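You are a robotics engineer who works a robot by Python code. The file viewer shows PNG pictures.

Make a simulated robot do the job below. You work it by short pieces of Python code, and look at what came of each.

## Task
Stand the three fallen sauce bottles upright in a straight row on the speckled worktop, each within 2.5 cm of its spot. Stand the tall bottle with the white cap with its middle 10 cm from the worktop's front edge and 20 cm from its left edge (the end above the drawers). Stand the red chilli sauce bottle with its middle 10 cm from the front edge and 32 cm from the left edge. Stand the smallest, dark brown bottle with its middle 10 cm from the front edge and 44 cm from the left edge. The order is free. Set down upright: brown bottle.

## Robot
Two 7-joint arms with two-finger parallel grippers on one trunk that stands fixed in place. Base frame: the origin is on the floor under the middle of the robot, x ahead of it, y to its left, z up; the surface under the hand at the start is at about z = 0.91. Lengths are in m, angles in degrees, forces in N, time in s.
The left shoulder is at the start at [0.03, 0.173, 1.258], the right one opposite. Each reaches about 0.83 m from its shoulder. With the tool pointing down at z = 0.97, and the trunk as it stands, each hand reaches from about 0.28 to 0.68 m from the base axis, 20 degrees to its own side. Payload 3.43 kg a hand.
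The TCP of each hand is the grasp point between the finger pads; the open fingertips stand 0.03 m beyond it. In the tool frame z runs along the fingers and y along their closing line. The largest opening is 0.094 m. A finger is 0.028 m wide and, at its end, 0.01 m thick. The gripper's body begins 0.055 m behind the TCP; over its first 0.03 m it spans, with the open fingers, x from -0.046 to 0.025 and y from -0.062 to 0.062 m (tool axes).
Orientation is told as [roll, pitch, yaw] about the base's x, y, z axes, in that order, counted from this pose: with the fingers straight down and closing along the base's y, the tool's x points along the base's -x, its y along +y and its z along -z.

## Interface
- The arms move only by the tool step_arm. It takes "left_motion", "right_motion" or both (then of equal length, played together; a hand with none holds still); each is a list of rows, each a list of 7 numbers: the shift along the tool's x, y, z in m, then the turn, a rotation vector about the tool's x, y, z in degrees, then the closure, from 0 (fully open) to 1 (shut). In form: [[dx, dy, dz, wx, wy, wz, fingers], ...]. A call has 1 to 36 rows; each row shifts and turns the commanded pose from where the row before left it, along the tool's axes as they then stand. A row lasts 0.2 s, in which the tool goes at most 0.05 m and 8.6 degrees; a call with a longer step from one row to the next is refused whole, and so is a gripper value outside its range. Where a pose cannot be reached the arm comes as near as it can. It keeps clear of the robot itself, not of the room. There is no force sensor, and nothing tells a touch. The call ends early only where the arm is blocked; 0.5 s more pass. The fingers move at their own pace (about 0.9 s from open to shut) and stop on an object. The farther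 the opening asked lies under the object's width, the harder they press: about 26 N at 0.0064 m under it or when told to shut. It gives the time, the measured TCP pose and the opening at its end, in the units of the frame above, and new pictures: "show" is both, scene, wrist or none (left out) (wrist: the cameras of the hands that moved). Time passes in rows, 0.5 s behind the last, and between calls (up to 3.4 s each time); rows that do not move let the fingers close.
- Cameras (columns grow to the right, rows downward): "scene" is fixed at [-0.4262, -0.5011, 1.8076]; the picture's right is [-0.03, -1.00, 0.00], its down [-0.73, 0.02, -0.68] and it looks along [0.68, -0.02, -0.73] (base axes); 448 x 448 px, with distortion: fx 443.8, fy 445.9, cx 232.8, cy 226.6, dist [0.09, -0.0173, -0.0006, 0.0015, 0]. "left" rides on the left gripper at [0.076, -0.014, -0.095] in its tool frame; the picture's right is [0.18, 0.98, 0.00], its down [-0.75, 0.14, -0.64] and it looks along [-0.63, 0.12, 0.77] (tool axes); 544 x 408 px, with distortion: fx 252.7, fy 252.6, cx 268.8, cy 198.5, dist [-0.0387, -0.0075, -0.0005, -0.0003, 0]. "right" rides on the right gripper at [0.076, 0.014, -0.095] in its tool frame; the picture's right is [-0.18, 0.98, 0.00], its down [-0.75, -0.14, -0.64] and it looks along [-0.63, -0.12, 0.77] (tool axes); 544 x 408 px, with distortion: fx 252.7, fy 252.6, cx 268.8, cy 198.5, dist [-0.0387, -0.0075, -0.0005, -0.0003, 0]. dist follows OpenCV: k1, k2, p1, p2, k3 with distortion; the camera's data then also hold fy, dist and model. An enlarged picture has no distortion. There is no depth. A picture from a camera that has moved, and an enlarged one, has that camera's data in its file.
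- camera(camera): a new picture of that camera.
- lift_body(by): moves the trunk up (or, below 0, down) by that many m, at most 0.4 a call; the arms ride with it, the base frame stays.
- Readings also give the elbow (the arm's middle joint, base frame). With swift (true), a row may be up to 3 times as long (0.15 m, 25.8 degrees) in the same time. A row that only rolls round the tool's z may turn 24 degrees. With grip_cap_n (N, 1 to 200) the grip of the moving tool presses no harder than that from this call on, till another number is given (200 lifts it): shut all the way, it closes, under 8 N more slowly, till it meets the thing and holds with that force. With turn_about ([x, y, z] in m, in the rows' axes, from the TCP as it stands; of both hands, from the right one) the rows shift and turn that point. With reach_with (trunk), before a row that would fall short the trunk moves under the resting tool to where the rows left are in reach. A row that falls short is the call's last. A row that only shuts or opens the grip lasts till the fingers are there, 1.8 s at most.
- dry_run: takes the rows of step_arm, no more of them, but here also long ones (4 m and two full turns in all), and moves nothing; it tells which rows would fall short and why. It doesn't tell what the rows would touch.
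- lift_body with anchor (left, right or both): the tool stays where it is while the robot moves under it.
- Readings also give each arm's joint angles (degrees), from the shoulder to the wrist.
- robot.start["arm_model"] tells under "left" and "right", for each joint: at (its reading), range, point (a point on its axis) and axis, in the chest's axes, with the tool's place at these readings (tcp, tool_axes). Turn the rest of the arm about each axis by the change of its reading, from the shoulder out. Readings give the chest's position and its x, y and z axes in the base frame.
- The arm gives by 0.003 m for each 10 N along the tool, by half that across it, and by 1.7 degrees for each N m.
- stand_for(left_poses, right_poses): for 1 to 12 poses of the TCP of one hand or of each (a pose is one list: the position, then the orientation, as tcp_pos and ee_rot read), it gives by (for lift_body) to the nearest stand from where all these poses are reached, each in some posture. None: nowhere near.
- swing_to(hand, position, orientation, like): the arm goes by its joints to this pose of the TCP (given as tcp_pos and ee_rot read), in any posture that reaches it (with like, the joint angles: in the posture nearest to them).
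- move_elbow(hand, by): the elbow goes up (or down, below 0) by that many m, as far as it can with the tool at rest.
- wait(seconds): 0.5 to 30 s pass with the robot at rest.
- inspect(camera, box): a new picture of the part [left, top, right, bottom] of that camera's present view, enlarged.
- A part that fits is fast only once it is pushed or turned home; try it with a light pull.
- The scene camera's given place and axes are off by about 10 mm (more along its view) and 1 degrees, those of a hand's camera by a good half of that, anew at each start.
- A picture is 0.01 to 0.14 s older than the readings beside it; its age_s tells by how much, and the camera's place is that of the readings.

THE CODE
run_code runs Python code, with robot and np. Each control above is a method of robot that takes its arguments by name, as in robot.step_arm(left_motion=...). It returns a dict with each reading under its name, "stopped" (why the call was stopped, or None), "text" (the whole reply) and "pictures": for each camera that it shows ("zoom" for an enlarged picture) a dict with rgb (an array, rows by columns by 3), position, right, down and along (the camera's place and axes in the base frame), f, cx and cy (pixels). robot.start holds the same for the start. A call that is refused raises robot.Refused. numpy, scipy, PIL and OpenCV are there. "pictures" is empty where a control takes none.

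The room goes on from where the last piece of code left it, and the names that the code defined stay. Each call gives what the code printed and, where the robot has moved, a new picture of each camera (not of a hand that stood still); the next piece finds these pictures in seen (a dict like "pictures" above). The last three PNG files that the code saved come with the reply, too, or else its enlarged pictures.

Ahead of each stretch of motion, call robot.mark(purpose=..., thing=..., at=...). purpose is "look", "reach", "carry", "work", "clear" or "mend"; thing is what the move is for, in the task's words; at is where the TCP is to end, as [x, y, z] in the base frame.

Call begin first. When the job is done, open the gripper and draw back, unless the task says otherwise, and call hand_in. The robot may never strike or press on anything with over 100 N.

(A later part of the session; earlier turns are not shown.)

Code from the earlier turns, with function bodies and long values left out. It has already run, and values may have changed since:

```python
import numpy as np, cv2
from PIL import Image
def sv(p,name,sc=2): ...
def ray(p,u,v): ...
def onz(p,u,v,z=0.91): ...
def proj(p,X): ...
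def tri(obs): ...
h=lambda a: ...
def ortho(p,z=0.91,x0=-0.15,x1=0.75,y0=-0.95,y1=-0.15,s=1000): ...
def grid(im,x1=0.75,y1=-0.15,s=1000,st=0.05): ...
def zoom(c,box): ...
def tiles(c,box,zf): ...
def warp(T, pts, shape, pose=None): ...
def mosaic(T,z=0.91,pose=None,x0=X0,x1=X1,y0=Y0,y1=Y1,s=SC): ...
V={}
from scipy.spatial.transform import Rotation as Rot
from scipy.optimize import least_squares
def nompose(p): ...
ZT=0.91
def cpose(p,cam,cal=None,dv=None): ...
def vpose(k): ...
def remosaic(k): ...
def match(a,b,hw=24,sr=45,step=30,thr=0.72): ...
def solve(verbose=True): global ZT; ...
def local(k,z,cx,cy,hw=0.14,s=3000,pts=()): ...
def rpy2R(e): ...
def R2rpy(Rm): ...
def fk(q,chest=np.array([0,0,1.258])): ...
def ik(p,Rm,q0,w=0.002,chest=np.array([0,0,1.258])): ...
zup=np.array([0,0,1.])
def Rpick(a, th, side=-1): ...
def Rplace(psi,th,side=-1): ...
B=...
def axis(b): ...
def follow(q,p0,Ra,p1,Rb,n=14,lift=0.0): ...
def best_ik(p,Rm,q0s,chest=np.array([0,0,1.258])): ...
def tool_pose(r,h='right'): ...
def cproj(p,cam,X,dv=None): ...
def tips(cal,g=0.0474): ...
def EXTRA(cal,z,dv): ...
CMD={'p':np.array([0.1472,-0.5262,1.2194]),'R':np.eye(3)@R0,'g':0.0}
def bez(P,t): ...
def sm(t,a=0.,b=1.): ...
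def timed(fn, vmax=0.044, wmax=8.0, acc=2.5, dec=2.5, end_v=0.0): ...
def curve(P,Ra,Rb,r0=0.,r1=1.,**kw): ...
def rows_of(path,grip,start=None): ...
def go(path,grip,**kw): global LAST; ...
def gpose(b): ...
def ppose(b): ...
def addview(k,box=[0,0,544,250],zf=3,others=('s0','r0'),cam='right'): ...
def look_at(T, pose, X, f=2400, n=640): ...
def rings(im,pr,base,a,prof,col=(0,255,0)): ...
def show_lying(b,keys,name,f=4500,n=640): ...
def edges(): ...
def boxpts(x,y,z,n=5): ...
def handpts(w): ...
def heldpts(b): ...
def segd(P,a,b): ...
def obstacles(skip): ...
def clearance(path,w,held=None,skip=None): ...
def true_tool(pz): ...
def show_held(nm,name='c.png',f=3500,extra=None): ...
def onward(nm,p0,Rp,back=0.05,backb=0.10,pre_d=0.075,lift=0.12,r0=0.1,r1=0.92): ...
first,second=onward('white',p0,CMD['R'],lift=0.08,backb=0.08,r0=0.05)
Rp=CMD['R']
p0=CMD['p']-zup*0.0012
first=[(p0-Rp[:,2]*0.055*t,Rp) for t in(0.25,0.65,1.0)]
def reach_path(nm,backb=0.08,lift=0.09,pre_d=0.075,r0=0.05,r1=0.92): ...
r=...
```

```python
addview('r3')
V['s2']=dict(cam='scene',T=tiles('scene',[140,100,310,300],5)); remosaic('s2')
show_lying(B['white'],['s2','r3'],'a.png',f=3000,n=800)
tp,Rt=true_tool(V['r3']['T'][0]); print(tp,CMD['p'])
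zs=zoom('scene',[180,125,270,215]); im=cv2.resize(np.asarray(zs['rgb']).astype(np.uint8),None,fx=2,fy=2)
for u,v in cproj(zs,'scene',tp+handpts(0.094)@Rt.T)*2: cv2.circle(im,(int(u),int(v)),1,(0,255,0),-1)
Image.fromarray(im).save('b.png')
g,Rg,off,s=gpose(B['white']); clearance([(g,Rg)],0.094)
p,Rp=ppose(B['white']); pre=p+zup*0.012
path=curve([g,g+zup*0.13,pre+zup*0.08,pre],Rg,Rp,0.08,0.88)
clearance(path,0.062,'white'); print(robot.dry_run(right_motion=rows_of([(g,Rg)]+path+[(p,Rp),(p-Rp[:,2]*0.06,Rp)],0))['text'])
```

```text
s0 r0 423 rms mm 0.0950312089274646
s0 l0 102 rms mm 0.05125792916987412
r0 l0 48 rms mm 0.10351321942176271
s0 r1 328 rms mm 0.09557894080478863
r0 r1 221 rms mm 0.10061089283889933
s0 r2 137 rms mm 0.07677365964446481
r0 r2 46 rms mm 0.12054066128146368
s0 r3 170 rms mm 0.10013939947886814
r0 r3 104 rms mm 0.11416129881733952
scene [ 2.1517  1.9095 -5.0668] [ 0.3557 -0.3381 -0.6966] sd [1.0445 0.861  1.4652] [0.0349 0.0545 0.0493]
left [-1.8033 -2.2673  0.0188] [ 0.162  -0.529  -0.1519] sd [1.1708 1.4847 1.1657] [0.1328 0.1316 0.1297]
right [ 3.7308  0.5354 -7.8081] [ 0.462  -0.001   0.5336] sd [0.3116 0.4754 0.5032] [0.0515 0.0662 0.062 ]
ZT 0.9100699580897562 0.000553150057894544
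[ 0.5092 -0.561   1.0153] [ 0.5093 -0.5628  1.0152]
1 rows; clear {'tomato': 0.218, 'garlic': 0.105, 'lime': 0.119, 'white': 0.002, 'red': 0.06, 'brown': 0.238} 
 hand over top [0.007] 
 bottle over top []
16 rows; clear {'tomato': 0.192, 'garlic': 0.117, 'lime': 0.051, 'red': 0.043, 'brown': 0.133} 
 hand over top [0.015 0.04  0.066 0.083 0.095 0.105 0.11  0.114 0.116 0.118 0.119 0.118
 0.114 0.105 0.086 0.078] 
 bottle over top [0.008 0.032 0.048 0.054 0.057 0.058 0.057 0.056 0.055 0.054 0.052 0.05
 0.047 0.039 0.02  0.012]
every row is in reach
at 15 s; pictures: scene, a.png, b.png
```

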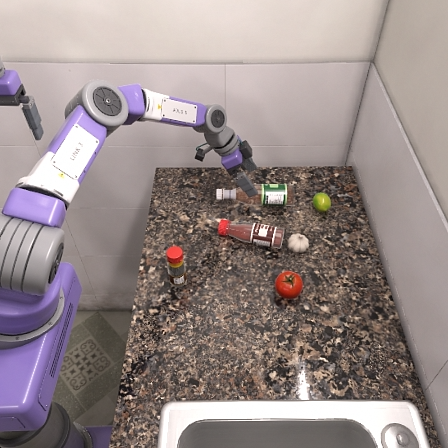

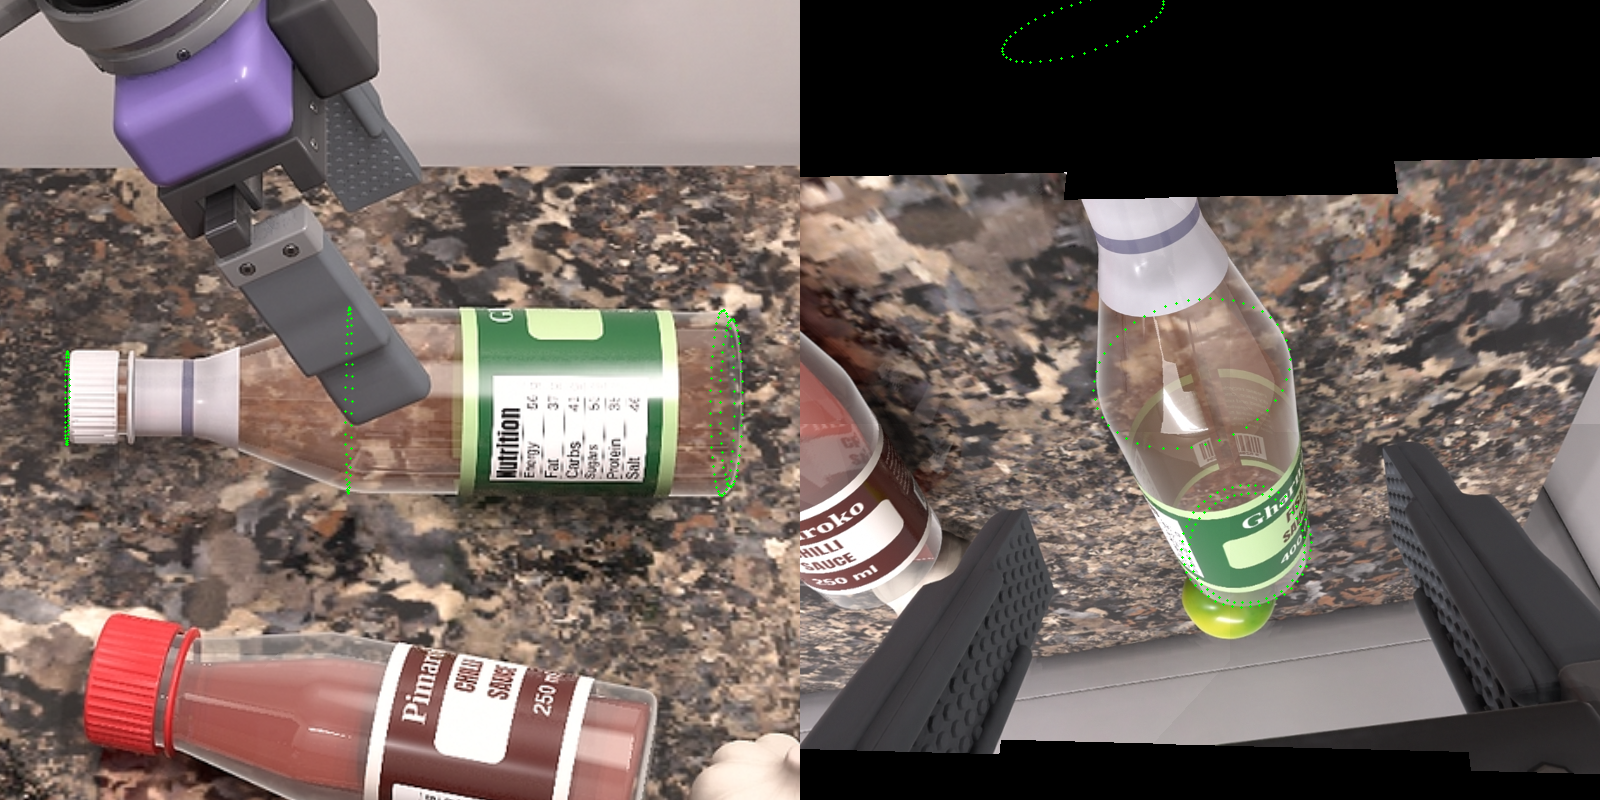

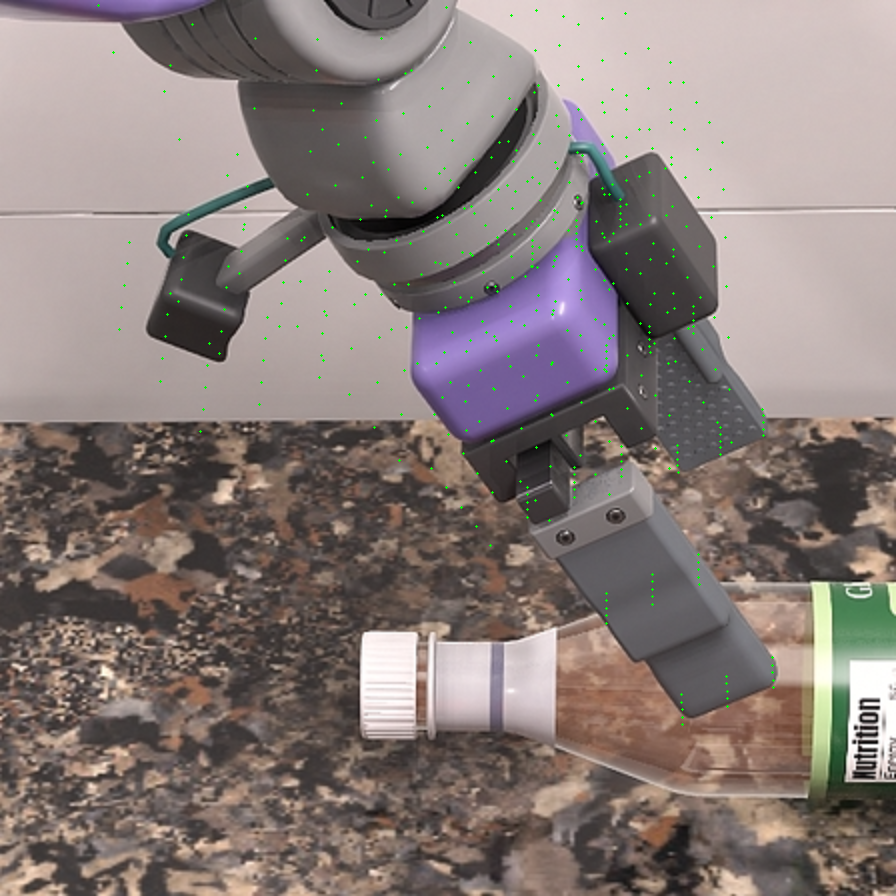

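```python
g,Rg,off,s=gpose(B['white']); print(g,off,s)
path=curve([CMD['p'],g],CMD['R'],Rg,vmax=0.03,acc=1.5,dec=2.5)
n=len(path); path=path+[path[-1]]
robot.mark(purpose='reach',thing='tall bottle with the white cap',at=[float(v) for v in g])
r=go(path,[0.0]*n+[1.0])
H0=zoom('right',[150,0,390,240]); tg,Rtg=true_tool(H0); print(tg,tg-g)
zs=zoom('scene',[195,140,295,240]); im,pr=look_at([zs],cpose(zs,'scene'),g,3500,900); b=B['white']
Image.fromarray(rings(im,pr,np.r_[b['base'],ZT+b['r']],axis(b),[(0,b['r']-0.003),(0.003,b['r']),(0.2215,b['rc'])])).save('a.png')
```

```text
[ 0.5085 -0.6003  0.9501] 0.009000000000000001 0.09319615242270662
stopped None t 18.0 tcp [ 0.5087 -0.5987  0.95  ] err mm [ 0.2229  1.6248 -0.07  ] rot err [-0.1038 -0.1709  0.0157] width 0.0645 q [14.6, 80.3, -64.1, 49.4, 25.6, 38.9, 55.1] elbow [0.331, -0.2908, 1.2552] chest [-0.0006, 0.0005, 1.2575]
[ 0.5106 -0.5981  0.9513] [0.0022 0.0022 0.0012]
at 18 s; pictures: scene, right, a.png
```

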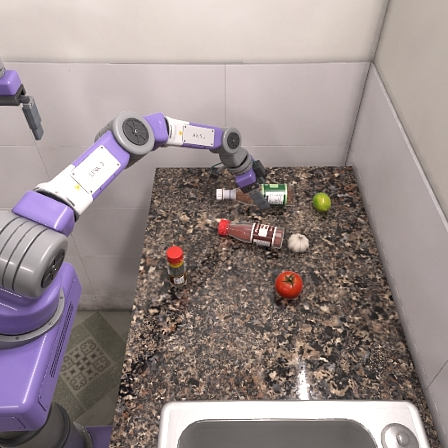

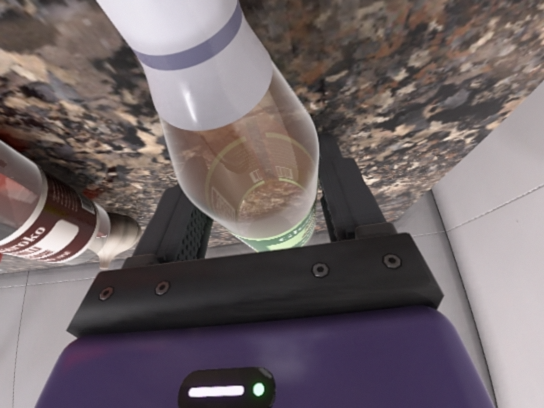

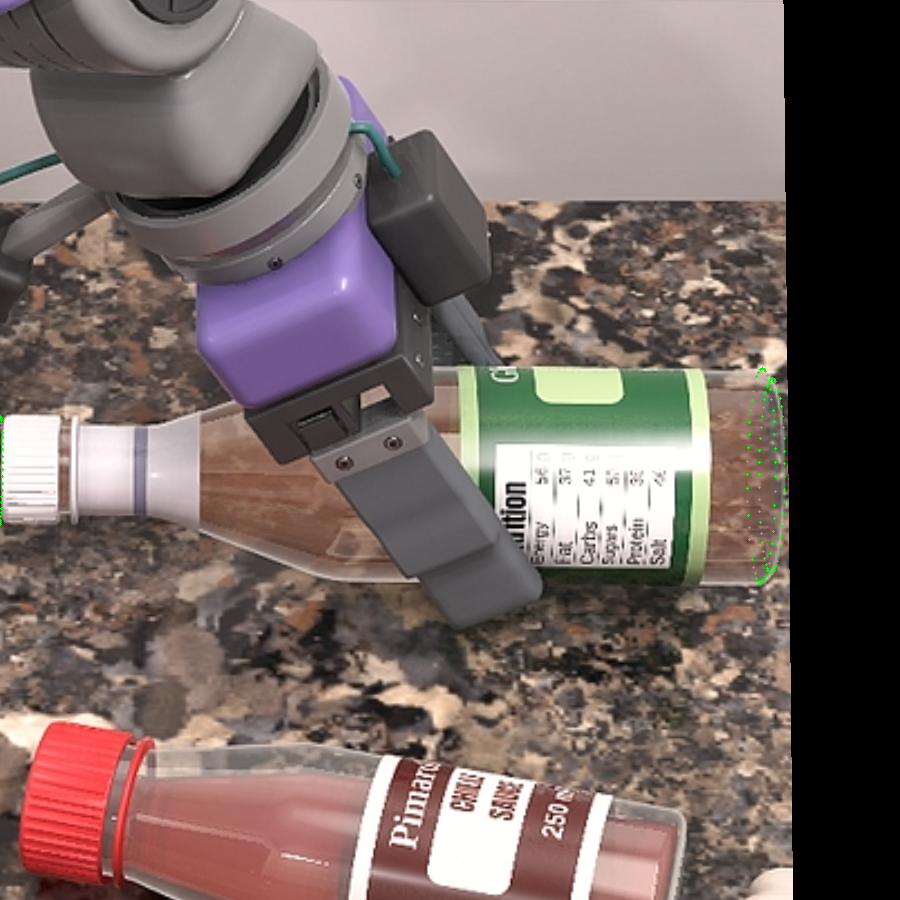

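```python
B['white']['sc']=0.0895
g=CMD['p']; p,Rp=ppose(B['white']); pre=p+zup*0.012
path=curve([g,g+zup*0.14,pre+zup*0.08,pre],CMD['R'],Rp,0.08,0.88,wmax=7.5)
clearance(path,0.064,'white')
robot.mark(purpose='carry',thing='tall bottle with the white cap',at=[float(v) for v in p])
r=go(path,1.0)
H1=zoom('right',[150,0,390,240])
show_held('white',f=3500)
Image.open('c.png').resize((2000,int(800*2000/Image.open('c.png').width))).save('c2.png')
Image.fromarray(np.hstack([H0['rgb'],H1['rgb']]).astype(np.uint8)).save('h.png')
```

```text
17 rows; clear {'tomato': 0.193, 'garlic': 0.117, 'lime': 0.049, 'red': 0.043, 'brown': 0.133} 
 hand over top [0.015 0.039 0.067 0.084 0.097 0.107 0.113 0.117 0.119 0.121 0.122 0.122
 0.12  0.116 0.107 0.088 0.08 ] 
 bottle over top [0.008 0.032 0.05  0.058 0.061 0.062 0.061 0.06  0.059 0.058 0.056 0.054
 0.052 0.048 0.039 0.02  0.012]
stopped None t 22.1 tcp [ 0.4657 -0.3879  1.0154] err mm [-0.4964  0.2568 -1.3661] rot err [ 0.0981 -0.2648  0.1532] width 0.0627 q [33.5, 57.6, -25.5, 73.6, 62.2, 81.8, 32.1] elbow [0.264, -0.388, 1.3358] chest [0.0018, 0.0002, 1.2562]
tcp by cam [ 0.4682 -0.3871  1.0153] base [ 0.4722 -0.3787  0.9207] gap 0.010599343484311796 axis [-0.0026 -0.0029  1.    ]
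at 22 s; pictures: scene, right, c2.png, h.png
```

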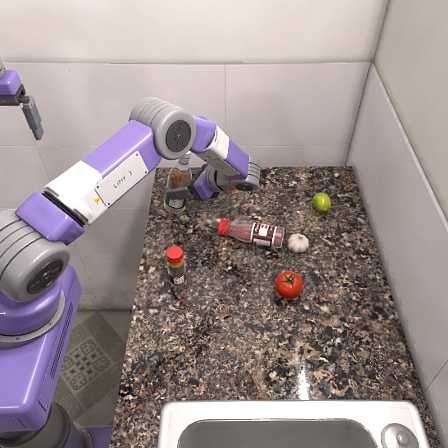

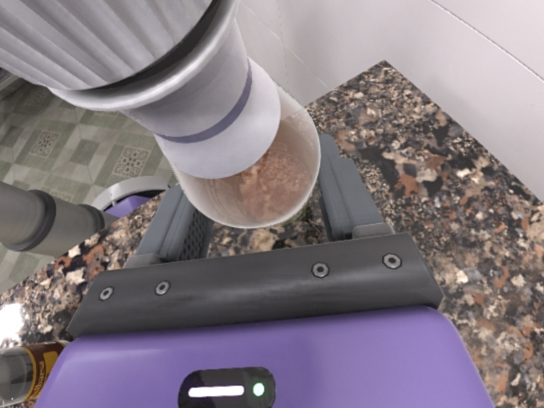

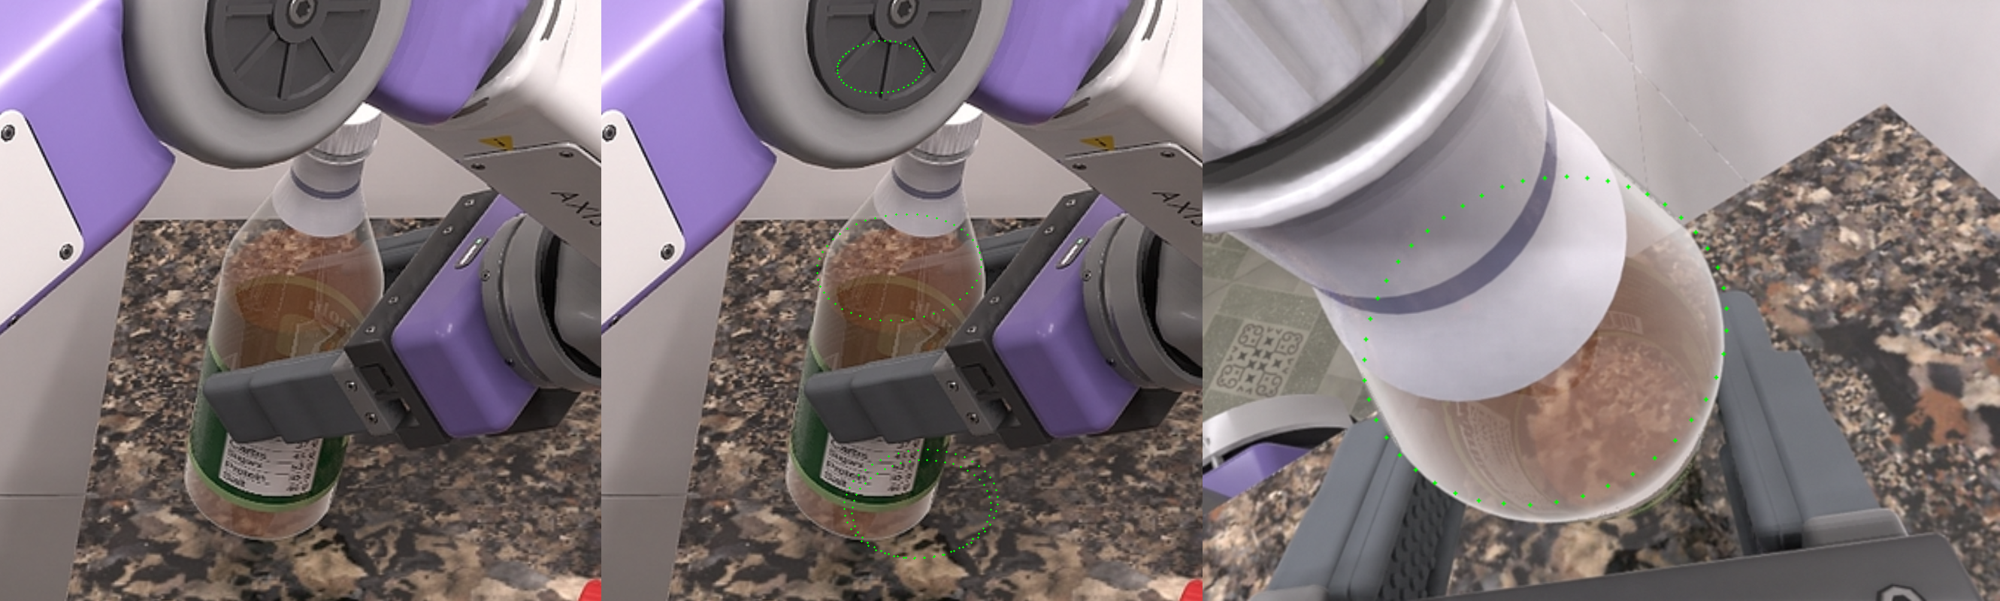

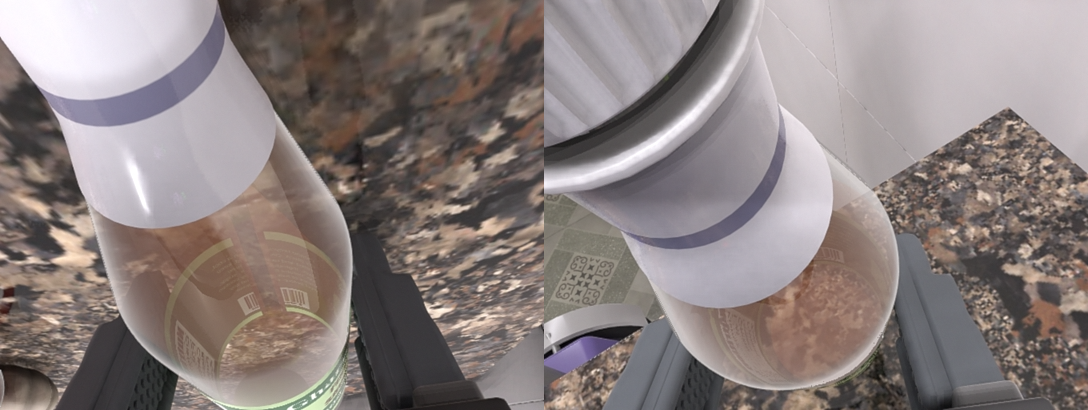

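```python
ZS=zoom('scene',[145,140,220,215]); ZR=zoom('right',[60,0,380,240])
sv(ZS,'a.png',2); sv(ZR,'b.png',2)
zl=robot.camera(camera='left')['pictures']['left']; sv(zl,'l.png',2)
```

```text
at 22 s; pictures: a.png, b.png, l.png
```

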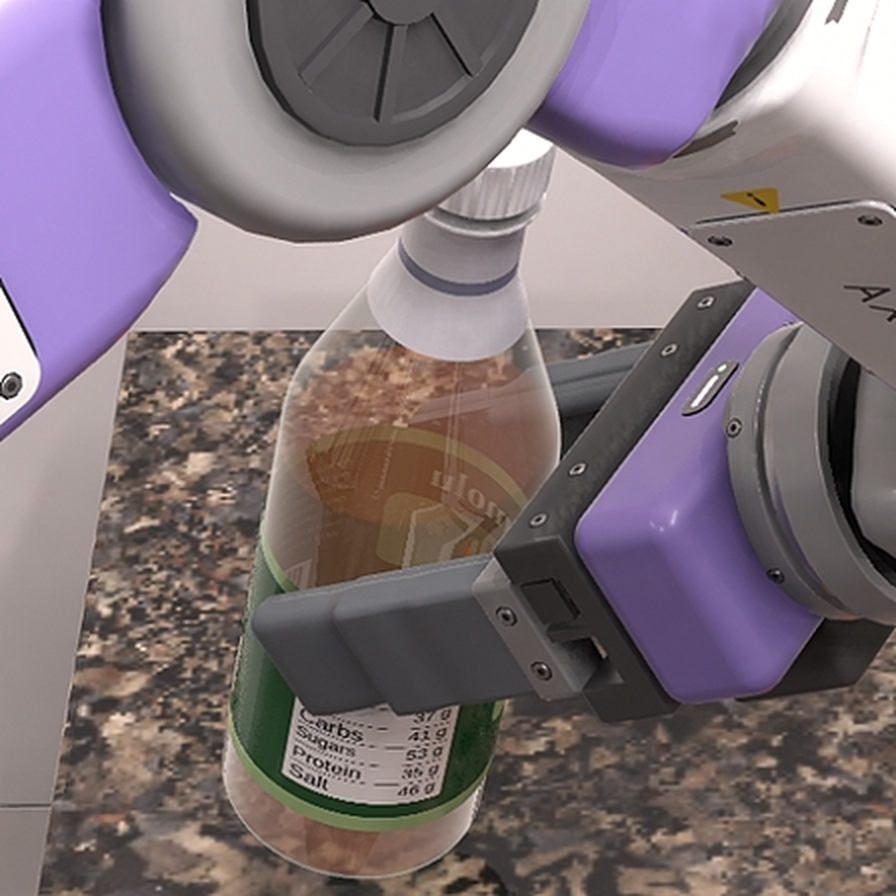

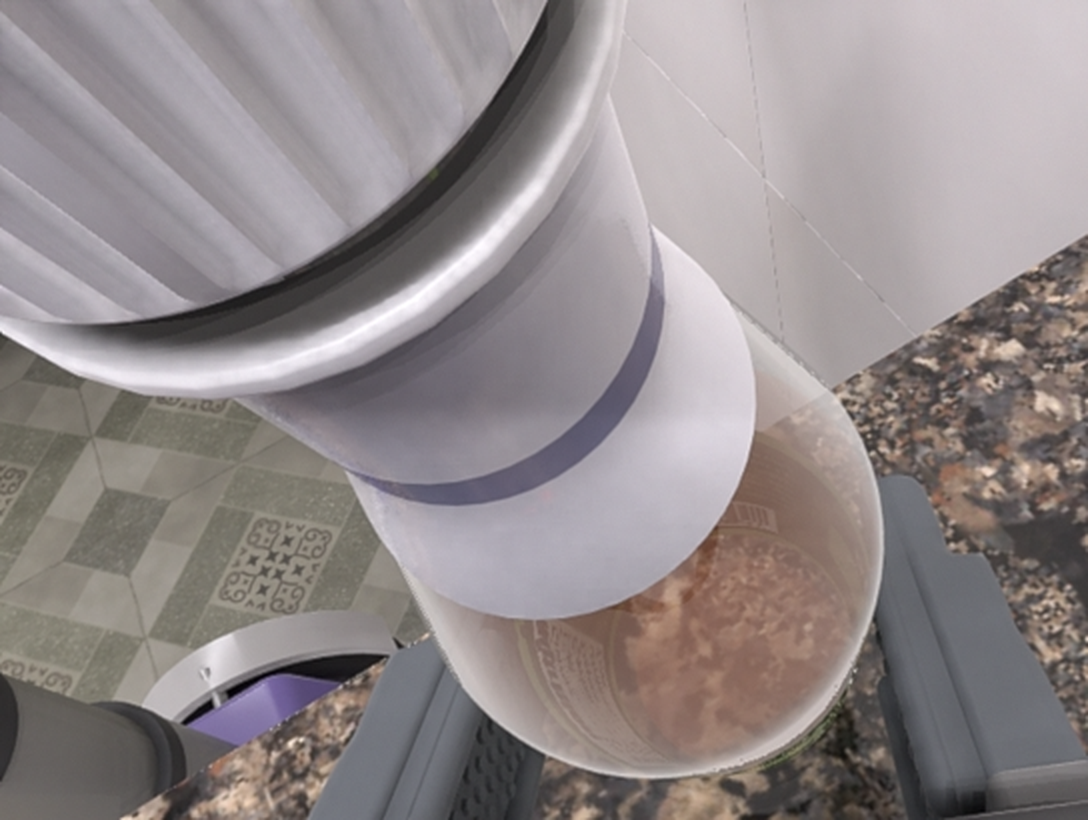

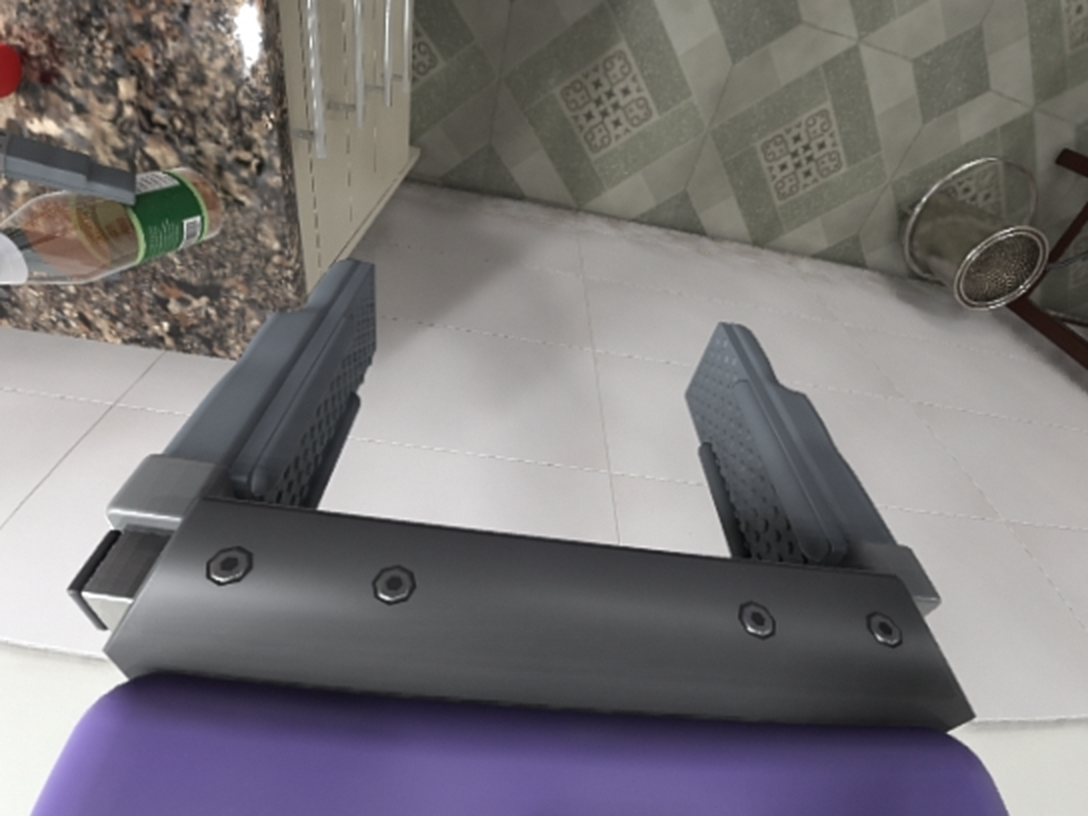

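```python
ZL=zoom('left',[0,55,130,152])
def rayz(p,cam,uv,dv=None):
    pos,Rm=cpose(p,cam,dv=dv); uv=(np.array(uv,float)-0.5)/2
    d=np.c_[(uv[:,0]-p['cx'])/p['f'],(uv[:,1]-p['cy'])/p['f'],np.ones(len(uv))]@Rm.T
    return pos,d
OB=[(ZS,'scene',0.1645,0.0173,[(368,295),(380,328),(410,350),(455,361),(500,352),(525,330)]),
    (ZS,'scene',0.1815,0.0131,[(401,247),(420,275),(465,290),(500,284),(516,270)]),
    (ZS,'scene',0.0215,0.0313,[(228,745),(250,782),(300,818),(360,830),(420,826),(470,800)]),
    (ZR,'right',0.1645,0.0173,[(410,572),(470,607),(545,619),(620,603),(690,558),(740,480),(755,400),(738,315),(700,262)]),
    (ZR,'right',0.1797,0.0131,[(370,487),(450,505),(530,488),(600,440),(650,370),(664,290)]),
    (ZR,'right',0.1833,0.0131,[(420,485),(500,472),(570,430),(625,360),(650,280)])]
def fitpose(OB,base0):
    def un(x): a=np.r_[x[3:5],1.]; return x[:3],a/np.linalg.norm(a)
    def f(x):
        base,a=un(x); r=[]
        for p,cam,s,rad,uv in OB:
            o,d=rayz(p,cam,uv); c=base+a*s; X=o+d*(((c-o)@a)/(d@a))[:,None]; r.append(np.linalg.norm(X-c,axis=1)-rad)
        return np.concatenate(r)*1000
    s=least_squares(f,np.r_[base0,-0.1,-0.2],x_scale=0.01); print('res mm',s.fun.round(1)); return un(s.x)
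base,a=fitpose(OB,[0.48,-0.36,0.92]); tp,Rt=true_tool(ZR)
print(base,a,'tilt',np.degrees(np.arccos(a[2])),'tool',Rt.T@(base-tp),Rt.T@a,'angle in tool',np.degrees(np.arctan2(-(Rt.T@a)[2],(Rt.T@a)[0])))
PW=[(0,0.028),(0.003,0.031),(0.0215,0.0313),(0.089,0.0313),(0.1645,0.0173),(0.2215,0.0156)]
for nm,p,cam in(('a',ZS,'scene'),('b',ZR,'right'),('l',ZL,'left')):
    im=cv2.resize(np.asarray(p['rgb']).astype(np.uint8),None,fx=2,fy=2,interpolation=cv2.INTER_CUBIC)
    rings(im,lambda P:np.clip(cproj(p,cam,P)*2+0.5,-9999,9999),base,a,PW); Image.fromarray(im).save(nm+'.png')
```

```text
res mm [-0.6  0.1  0.3  0.4  0.5  0.9 -0.9 -0.1  0.3  0.7  0.7  0.3  0.3  0.3
 -0.7 -0.   0.7 -0.3 -0.4 -0.3 -0.1  0.1  0.   0.1  0.5  0.7 -0.4 -0.4
 -0.5 -0.5 -0.2 -0.2 -0.4 -0.3 -0.3 -0.4 -0.3]
[ 0.4818 -0.3525  0.9236] [-0.0892 -0.2246  0.9704] tilt 13.983229159427303 tool [-0.0612 -0.0022  0.0778] [ 0.7223  0.0141 -0.6915] angle in tool 43.75147118318455
at 22 s; pictures: a.png, b.png, l.png
```

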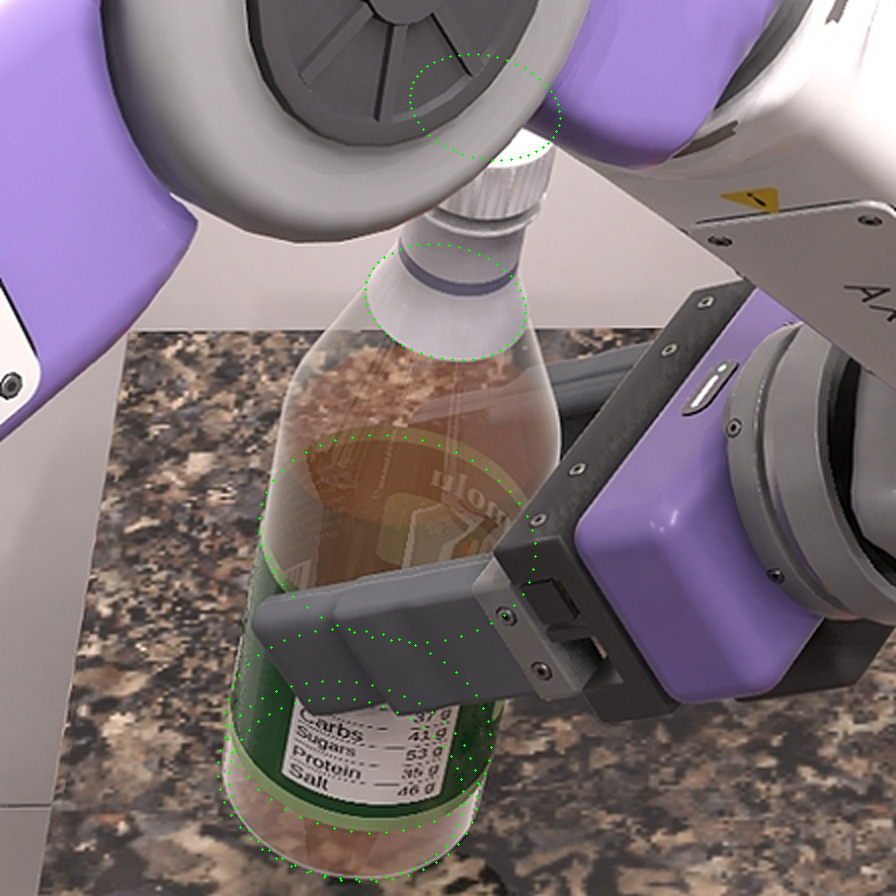

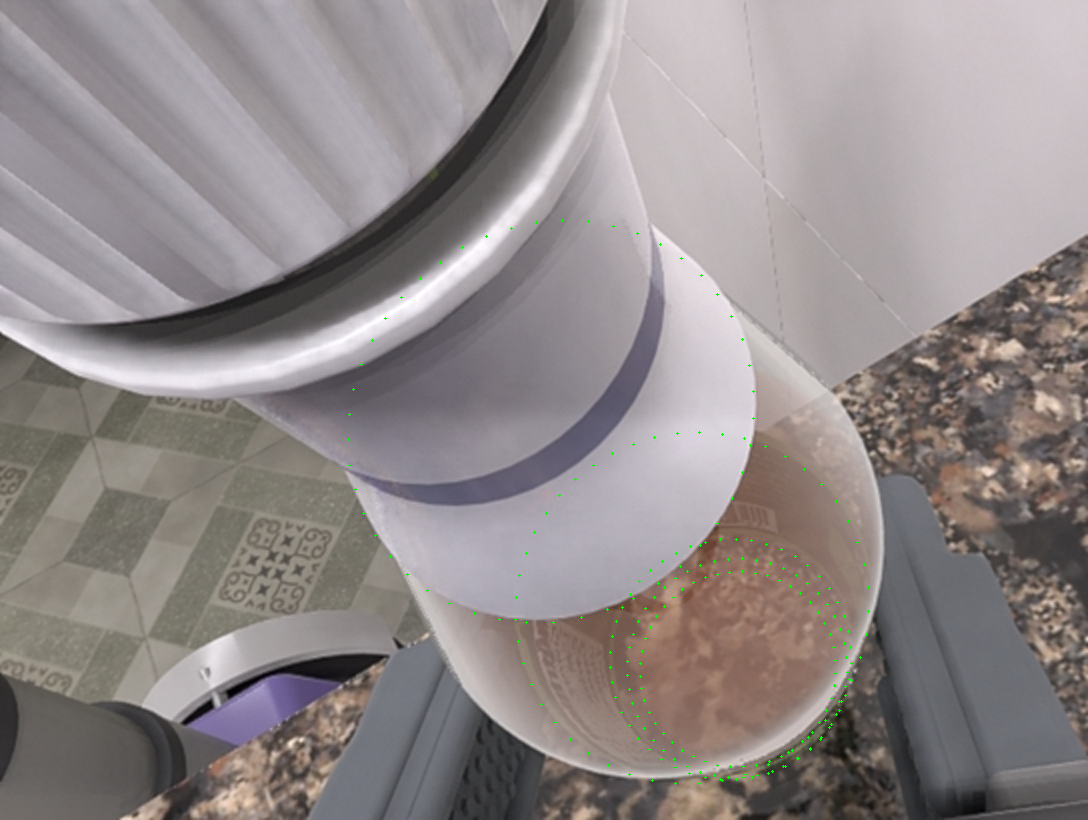

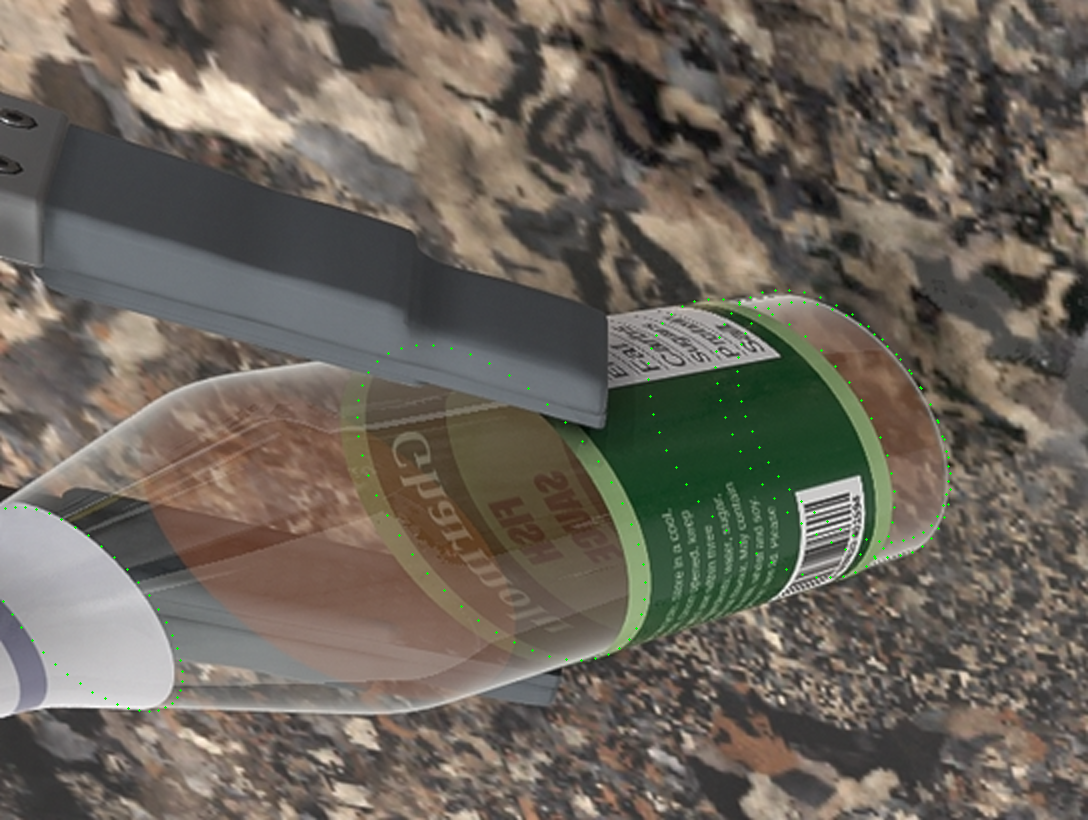

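```python
a2=a-Rt[:,1]*0.007; a2/=np.linalg.norm(a2)
ax=np.cross(a2,zup); rv=ax/np.linalg.norm(ax)*np.arccos(a2[2]); tgt=np.r_[B['white']['spot'],ZT+0.005]
pc,Rc=CMD['p'].copy(),CMD['R'].copy()
def fn(t):
    Q=Rot.from_rotvec(rv*t).as_matrix(); bp=base+(tgt-base)*t
    return bp+Q@(pc-base),Q@Rc
path=timed(fn,wmax=4.5,acc=1.5,dec=2); print(len(path),path[-1][0],R2rpy(path[-1][1]))
print(robot.dry_run(right_motion=rows_of(path,1))['text'])
robot.mark(purpose='mend',thing='tall bottle with the white cap',at=[float(v) for v in path[-1][0]])
r=go(path,1.0)
ZS=zoom('scene',[145,140,220,215]); ZR=zoom('right',[60,0,380,240]); ZL=zoom('left',[0,55,130,152])
def showw(base,a):
    for nm,p,cam in(('a',ZS,'scene'),('b',ZR,'right'),('l',ZL,'left')):
        im=cv2.resize(np.asarray(p['rgb']).astype(np.uint8),None,fx=2,fy=2,interpolation=cv2.INTER_CUBIC)
        rings(im,lambda P:np.clip(cproj(p,cam,P)*2+0.5,-9999,9999),base,a,PW); Image.fromarray(im).save(nm+'.png')
showw(tgt,zup)
```

```text
5 [ 0.4637 -0.3939  1.0149] [   0.5799   46.0363 -114.5333]
every row is in reach
stopped None t 23.4 tcp [ 0.4635 -0.3923  1.0146] err mm [-0.2235  1.6391 -0.2896] rot err [-0.0099  0.0656 -0.0092] width 0.0627 q [25.2, 53.5, -32.7, 79.6, 58.8, 71.5, 34.0] elbow [0.2733, -0.358, 1.3711] chest [0.0003, -0.0008, 1.2582]
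at 23 s; pictures: scene, right, a.png, b.png, l.png
```

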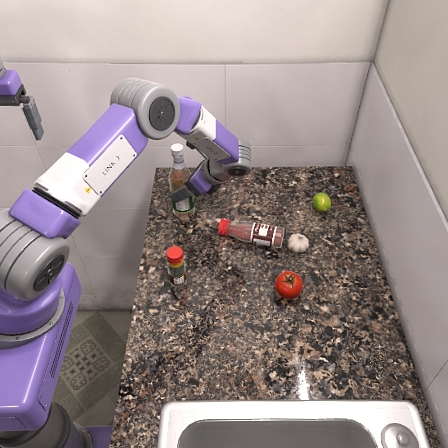

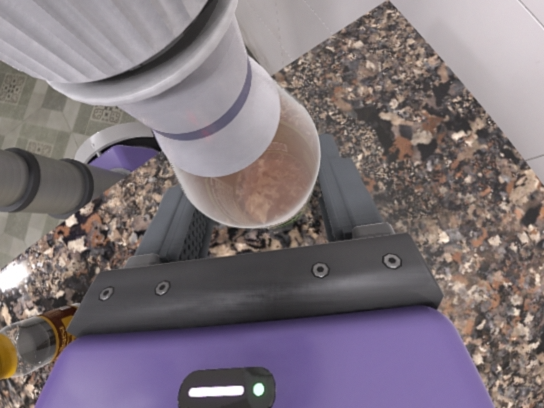

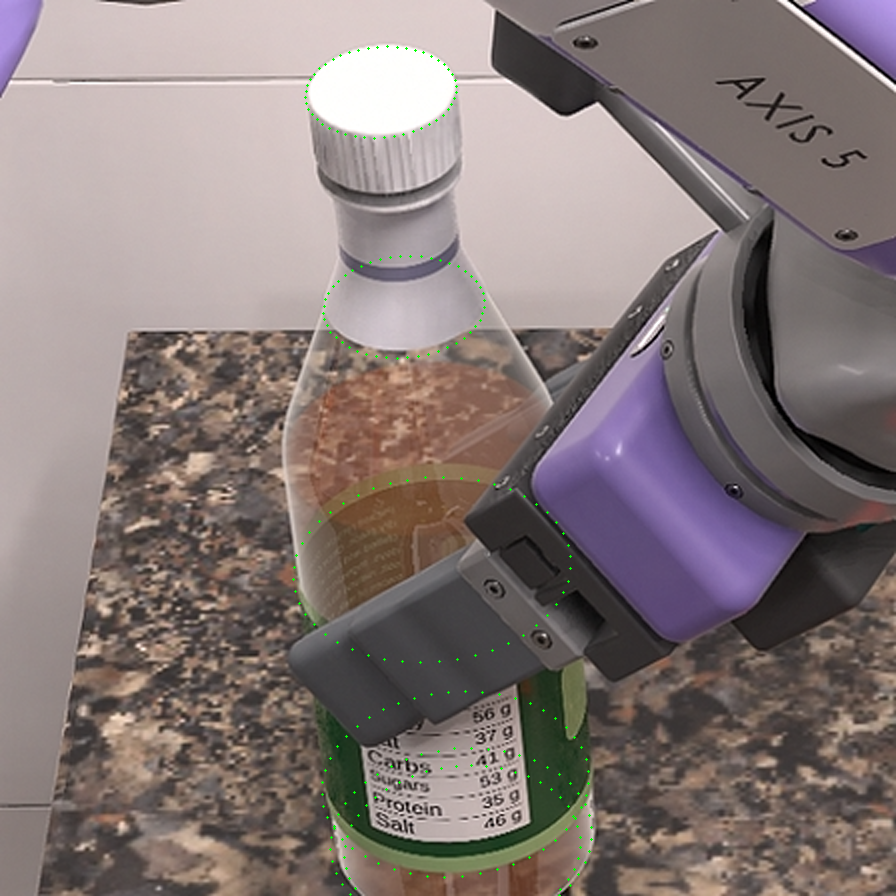

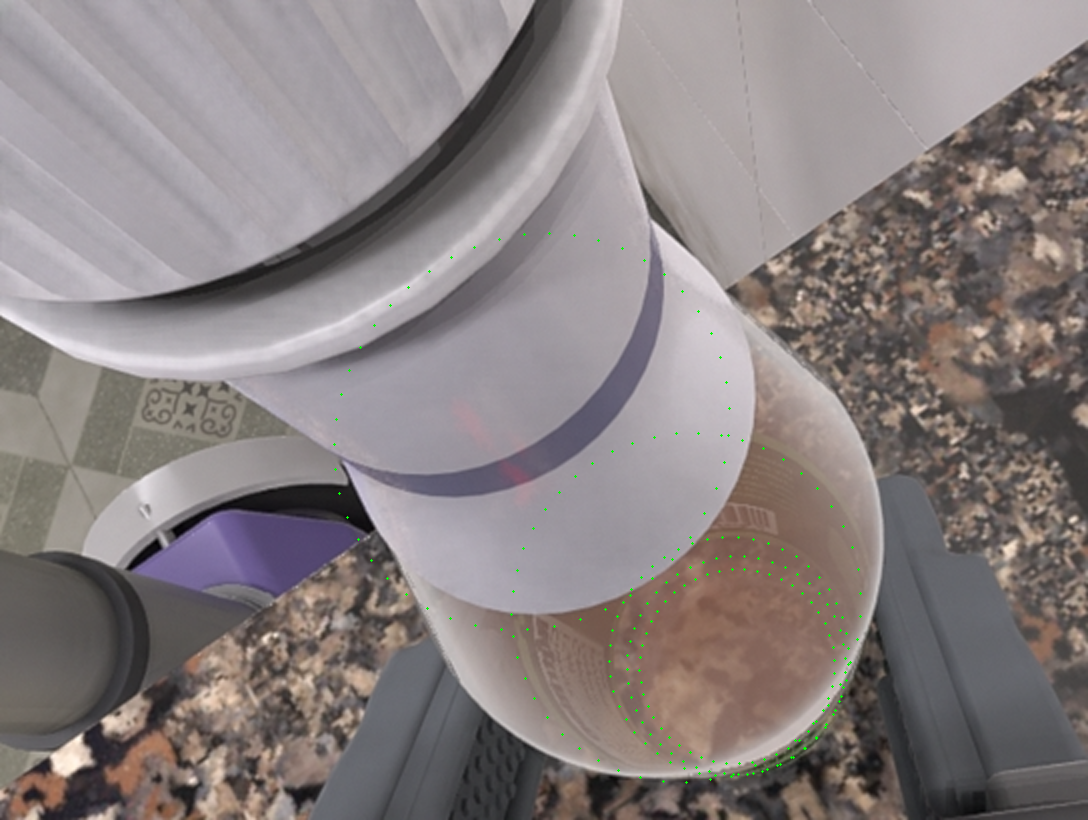

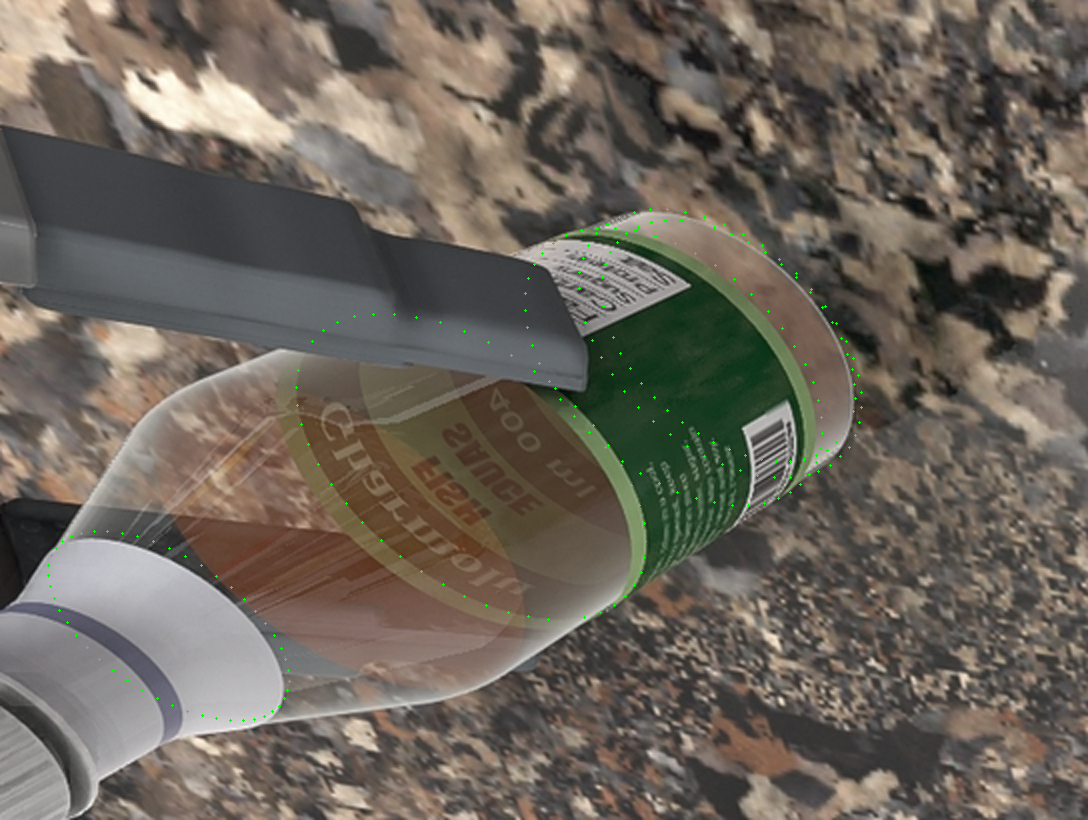

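```python
p0=CMD['p']; Rp=CMD['R']; p=p0-zup*0.0078
robot.mark(purpose='carry',thing='tall bottle with the white cap',at=[float(v) for v in p])
r=go([(p0+(p-p0)*t,Rp) for t in(0.45,0.8,1.0)],1.0)
ZS=zoom('scene',[145,143,220,218]); ZR=zoom('right',[60,0,380,240]); ZL=zoom('left',[0,55,130,152])
showw(np.r_[B['white']['spot'],ZT],zup)
B['white']['up']=True; B['red'].update(sc=0.063,h=0.038)
first=[(p-Rp[:,2]*0.075*t,Rp) for t in(0.15,0.45,0.8,1.0)]
clearance(first,0.094)
sav=dict(CMD); CMD['p']=first[-1][0]
path,g=reach_path('red',backb=0.06,lift=0.07,r0=0.1); clearance(path,0.085); print(np.array([q for q,_ in path]))
CMD.update(sav)
clearance([gpose(B['red'])[:2]],0.085)
print(robot.dry_run(right_motion=rows_of(first+path+[gpose(B['red'])[:2]],0))['text'])
```

```text
stopped None t 24.3 tcp [ 0.4637 -0.3929  1.0091] err mm [-0.0235  1.0391  2.0104] rot err [ 0.263  -0.0589  0.1909] width 0.0627 q [25.8, 54.4, -32.2, 78.9, 59.1, 71.5, 33.6] elbow [0.2717, -0.3579, 1.3611] chest [0.0002, -0.0004, 1.2584]
4 rows; clear {'tomato': 0.219, 'garlic': 0.201, 'lime': 0.237, 'white': -0.002, 'red': 0.063, 'brown': 0.133} 
 hand over top [0.074 0.089 0.107 0.118] 
 bottle over top []
13 rows; clear {'tomato': 0.122, 'garlic': 0.115, 'lime': 0.178, 'white': 0.0, 'red': 0.033, 'brown': 0.12} 
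 hand over top [0.127 0.133 0.135 0.134 0.133 0.131 0.128 0.123 0.115 0.105 0.092 0.077
 0.07 ] 
 bottle over top []
[[ 0.4357 -0.4519  1.0679]
 [ 0.4265 -0.4659  1.0765]
 [ 0.4197 -0.4748  1.0789]
 [ 0.4136 -0.4822  1.079 ]
 [ 0.4079 -0.4889  1.0775]
 [ 0.4024 -0.4953  1.0747]
 [ 0.3971 -0.5015  1.0707]
 [ 0.3918 -0.5079  1.0654]
 [ 0.3866 -0.5146  1.0584]
 [ 0.3813 -0.5221  1.0491]
 [ 0.3758 -0.5316  1.0354]
 [ 0.3717 -0.5409  1.02  ]
 [ 0.3705 -0.5449  1.013 ]]
1 rows; clear {'tomato': 0.085, 'garlic': 0.065, 'lime': 0.141, 'white': 0.041, 'red': 0.016, 'brown': 0.122} 
 hand over top [0.005] 
 bottle over top []
every row is in reach
at 24 s; pictures: scene, right, a.png, b.png, l.png
```

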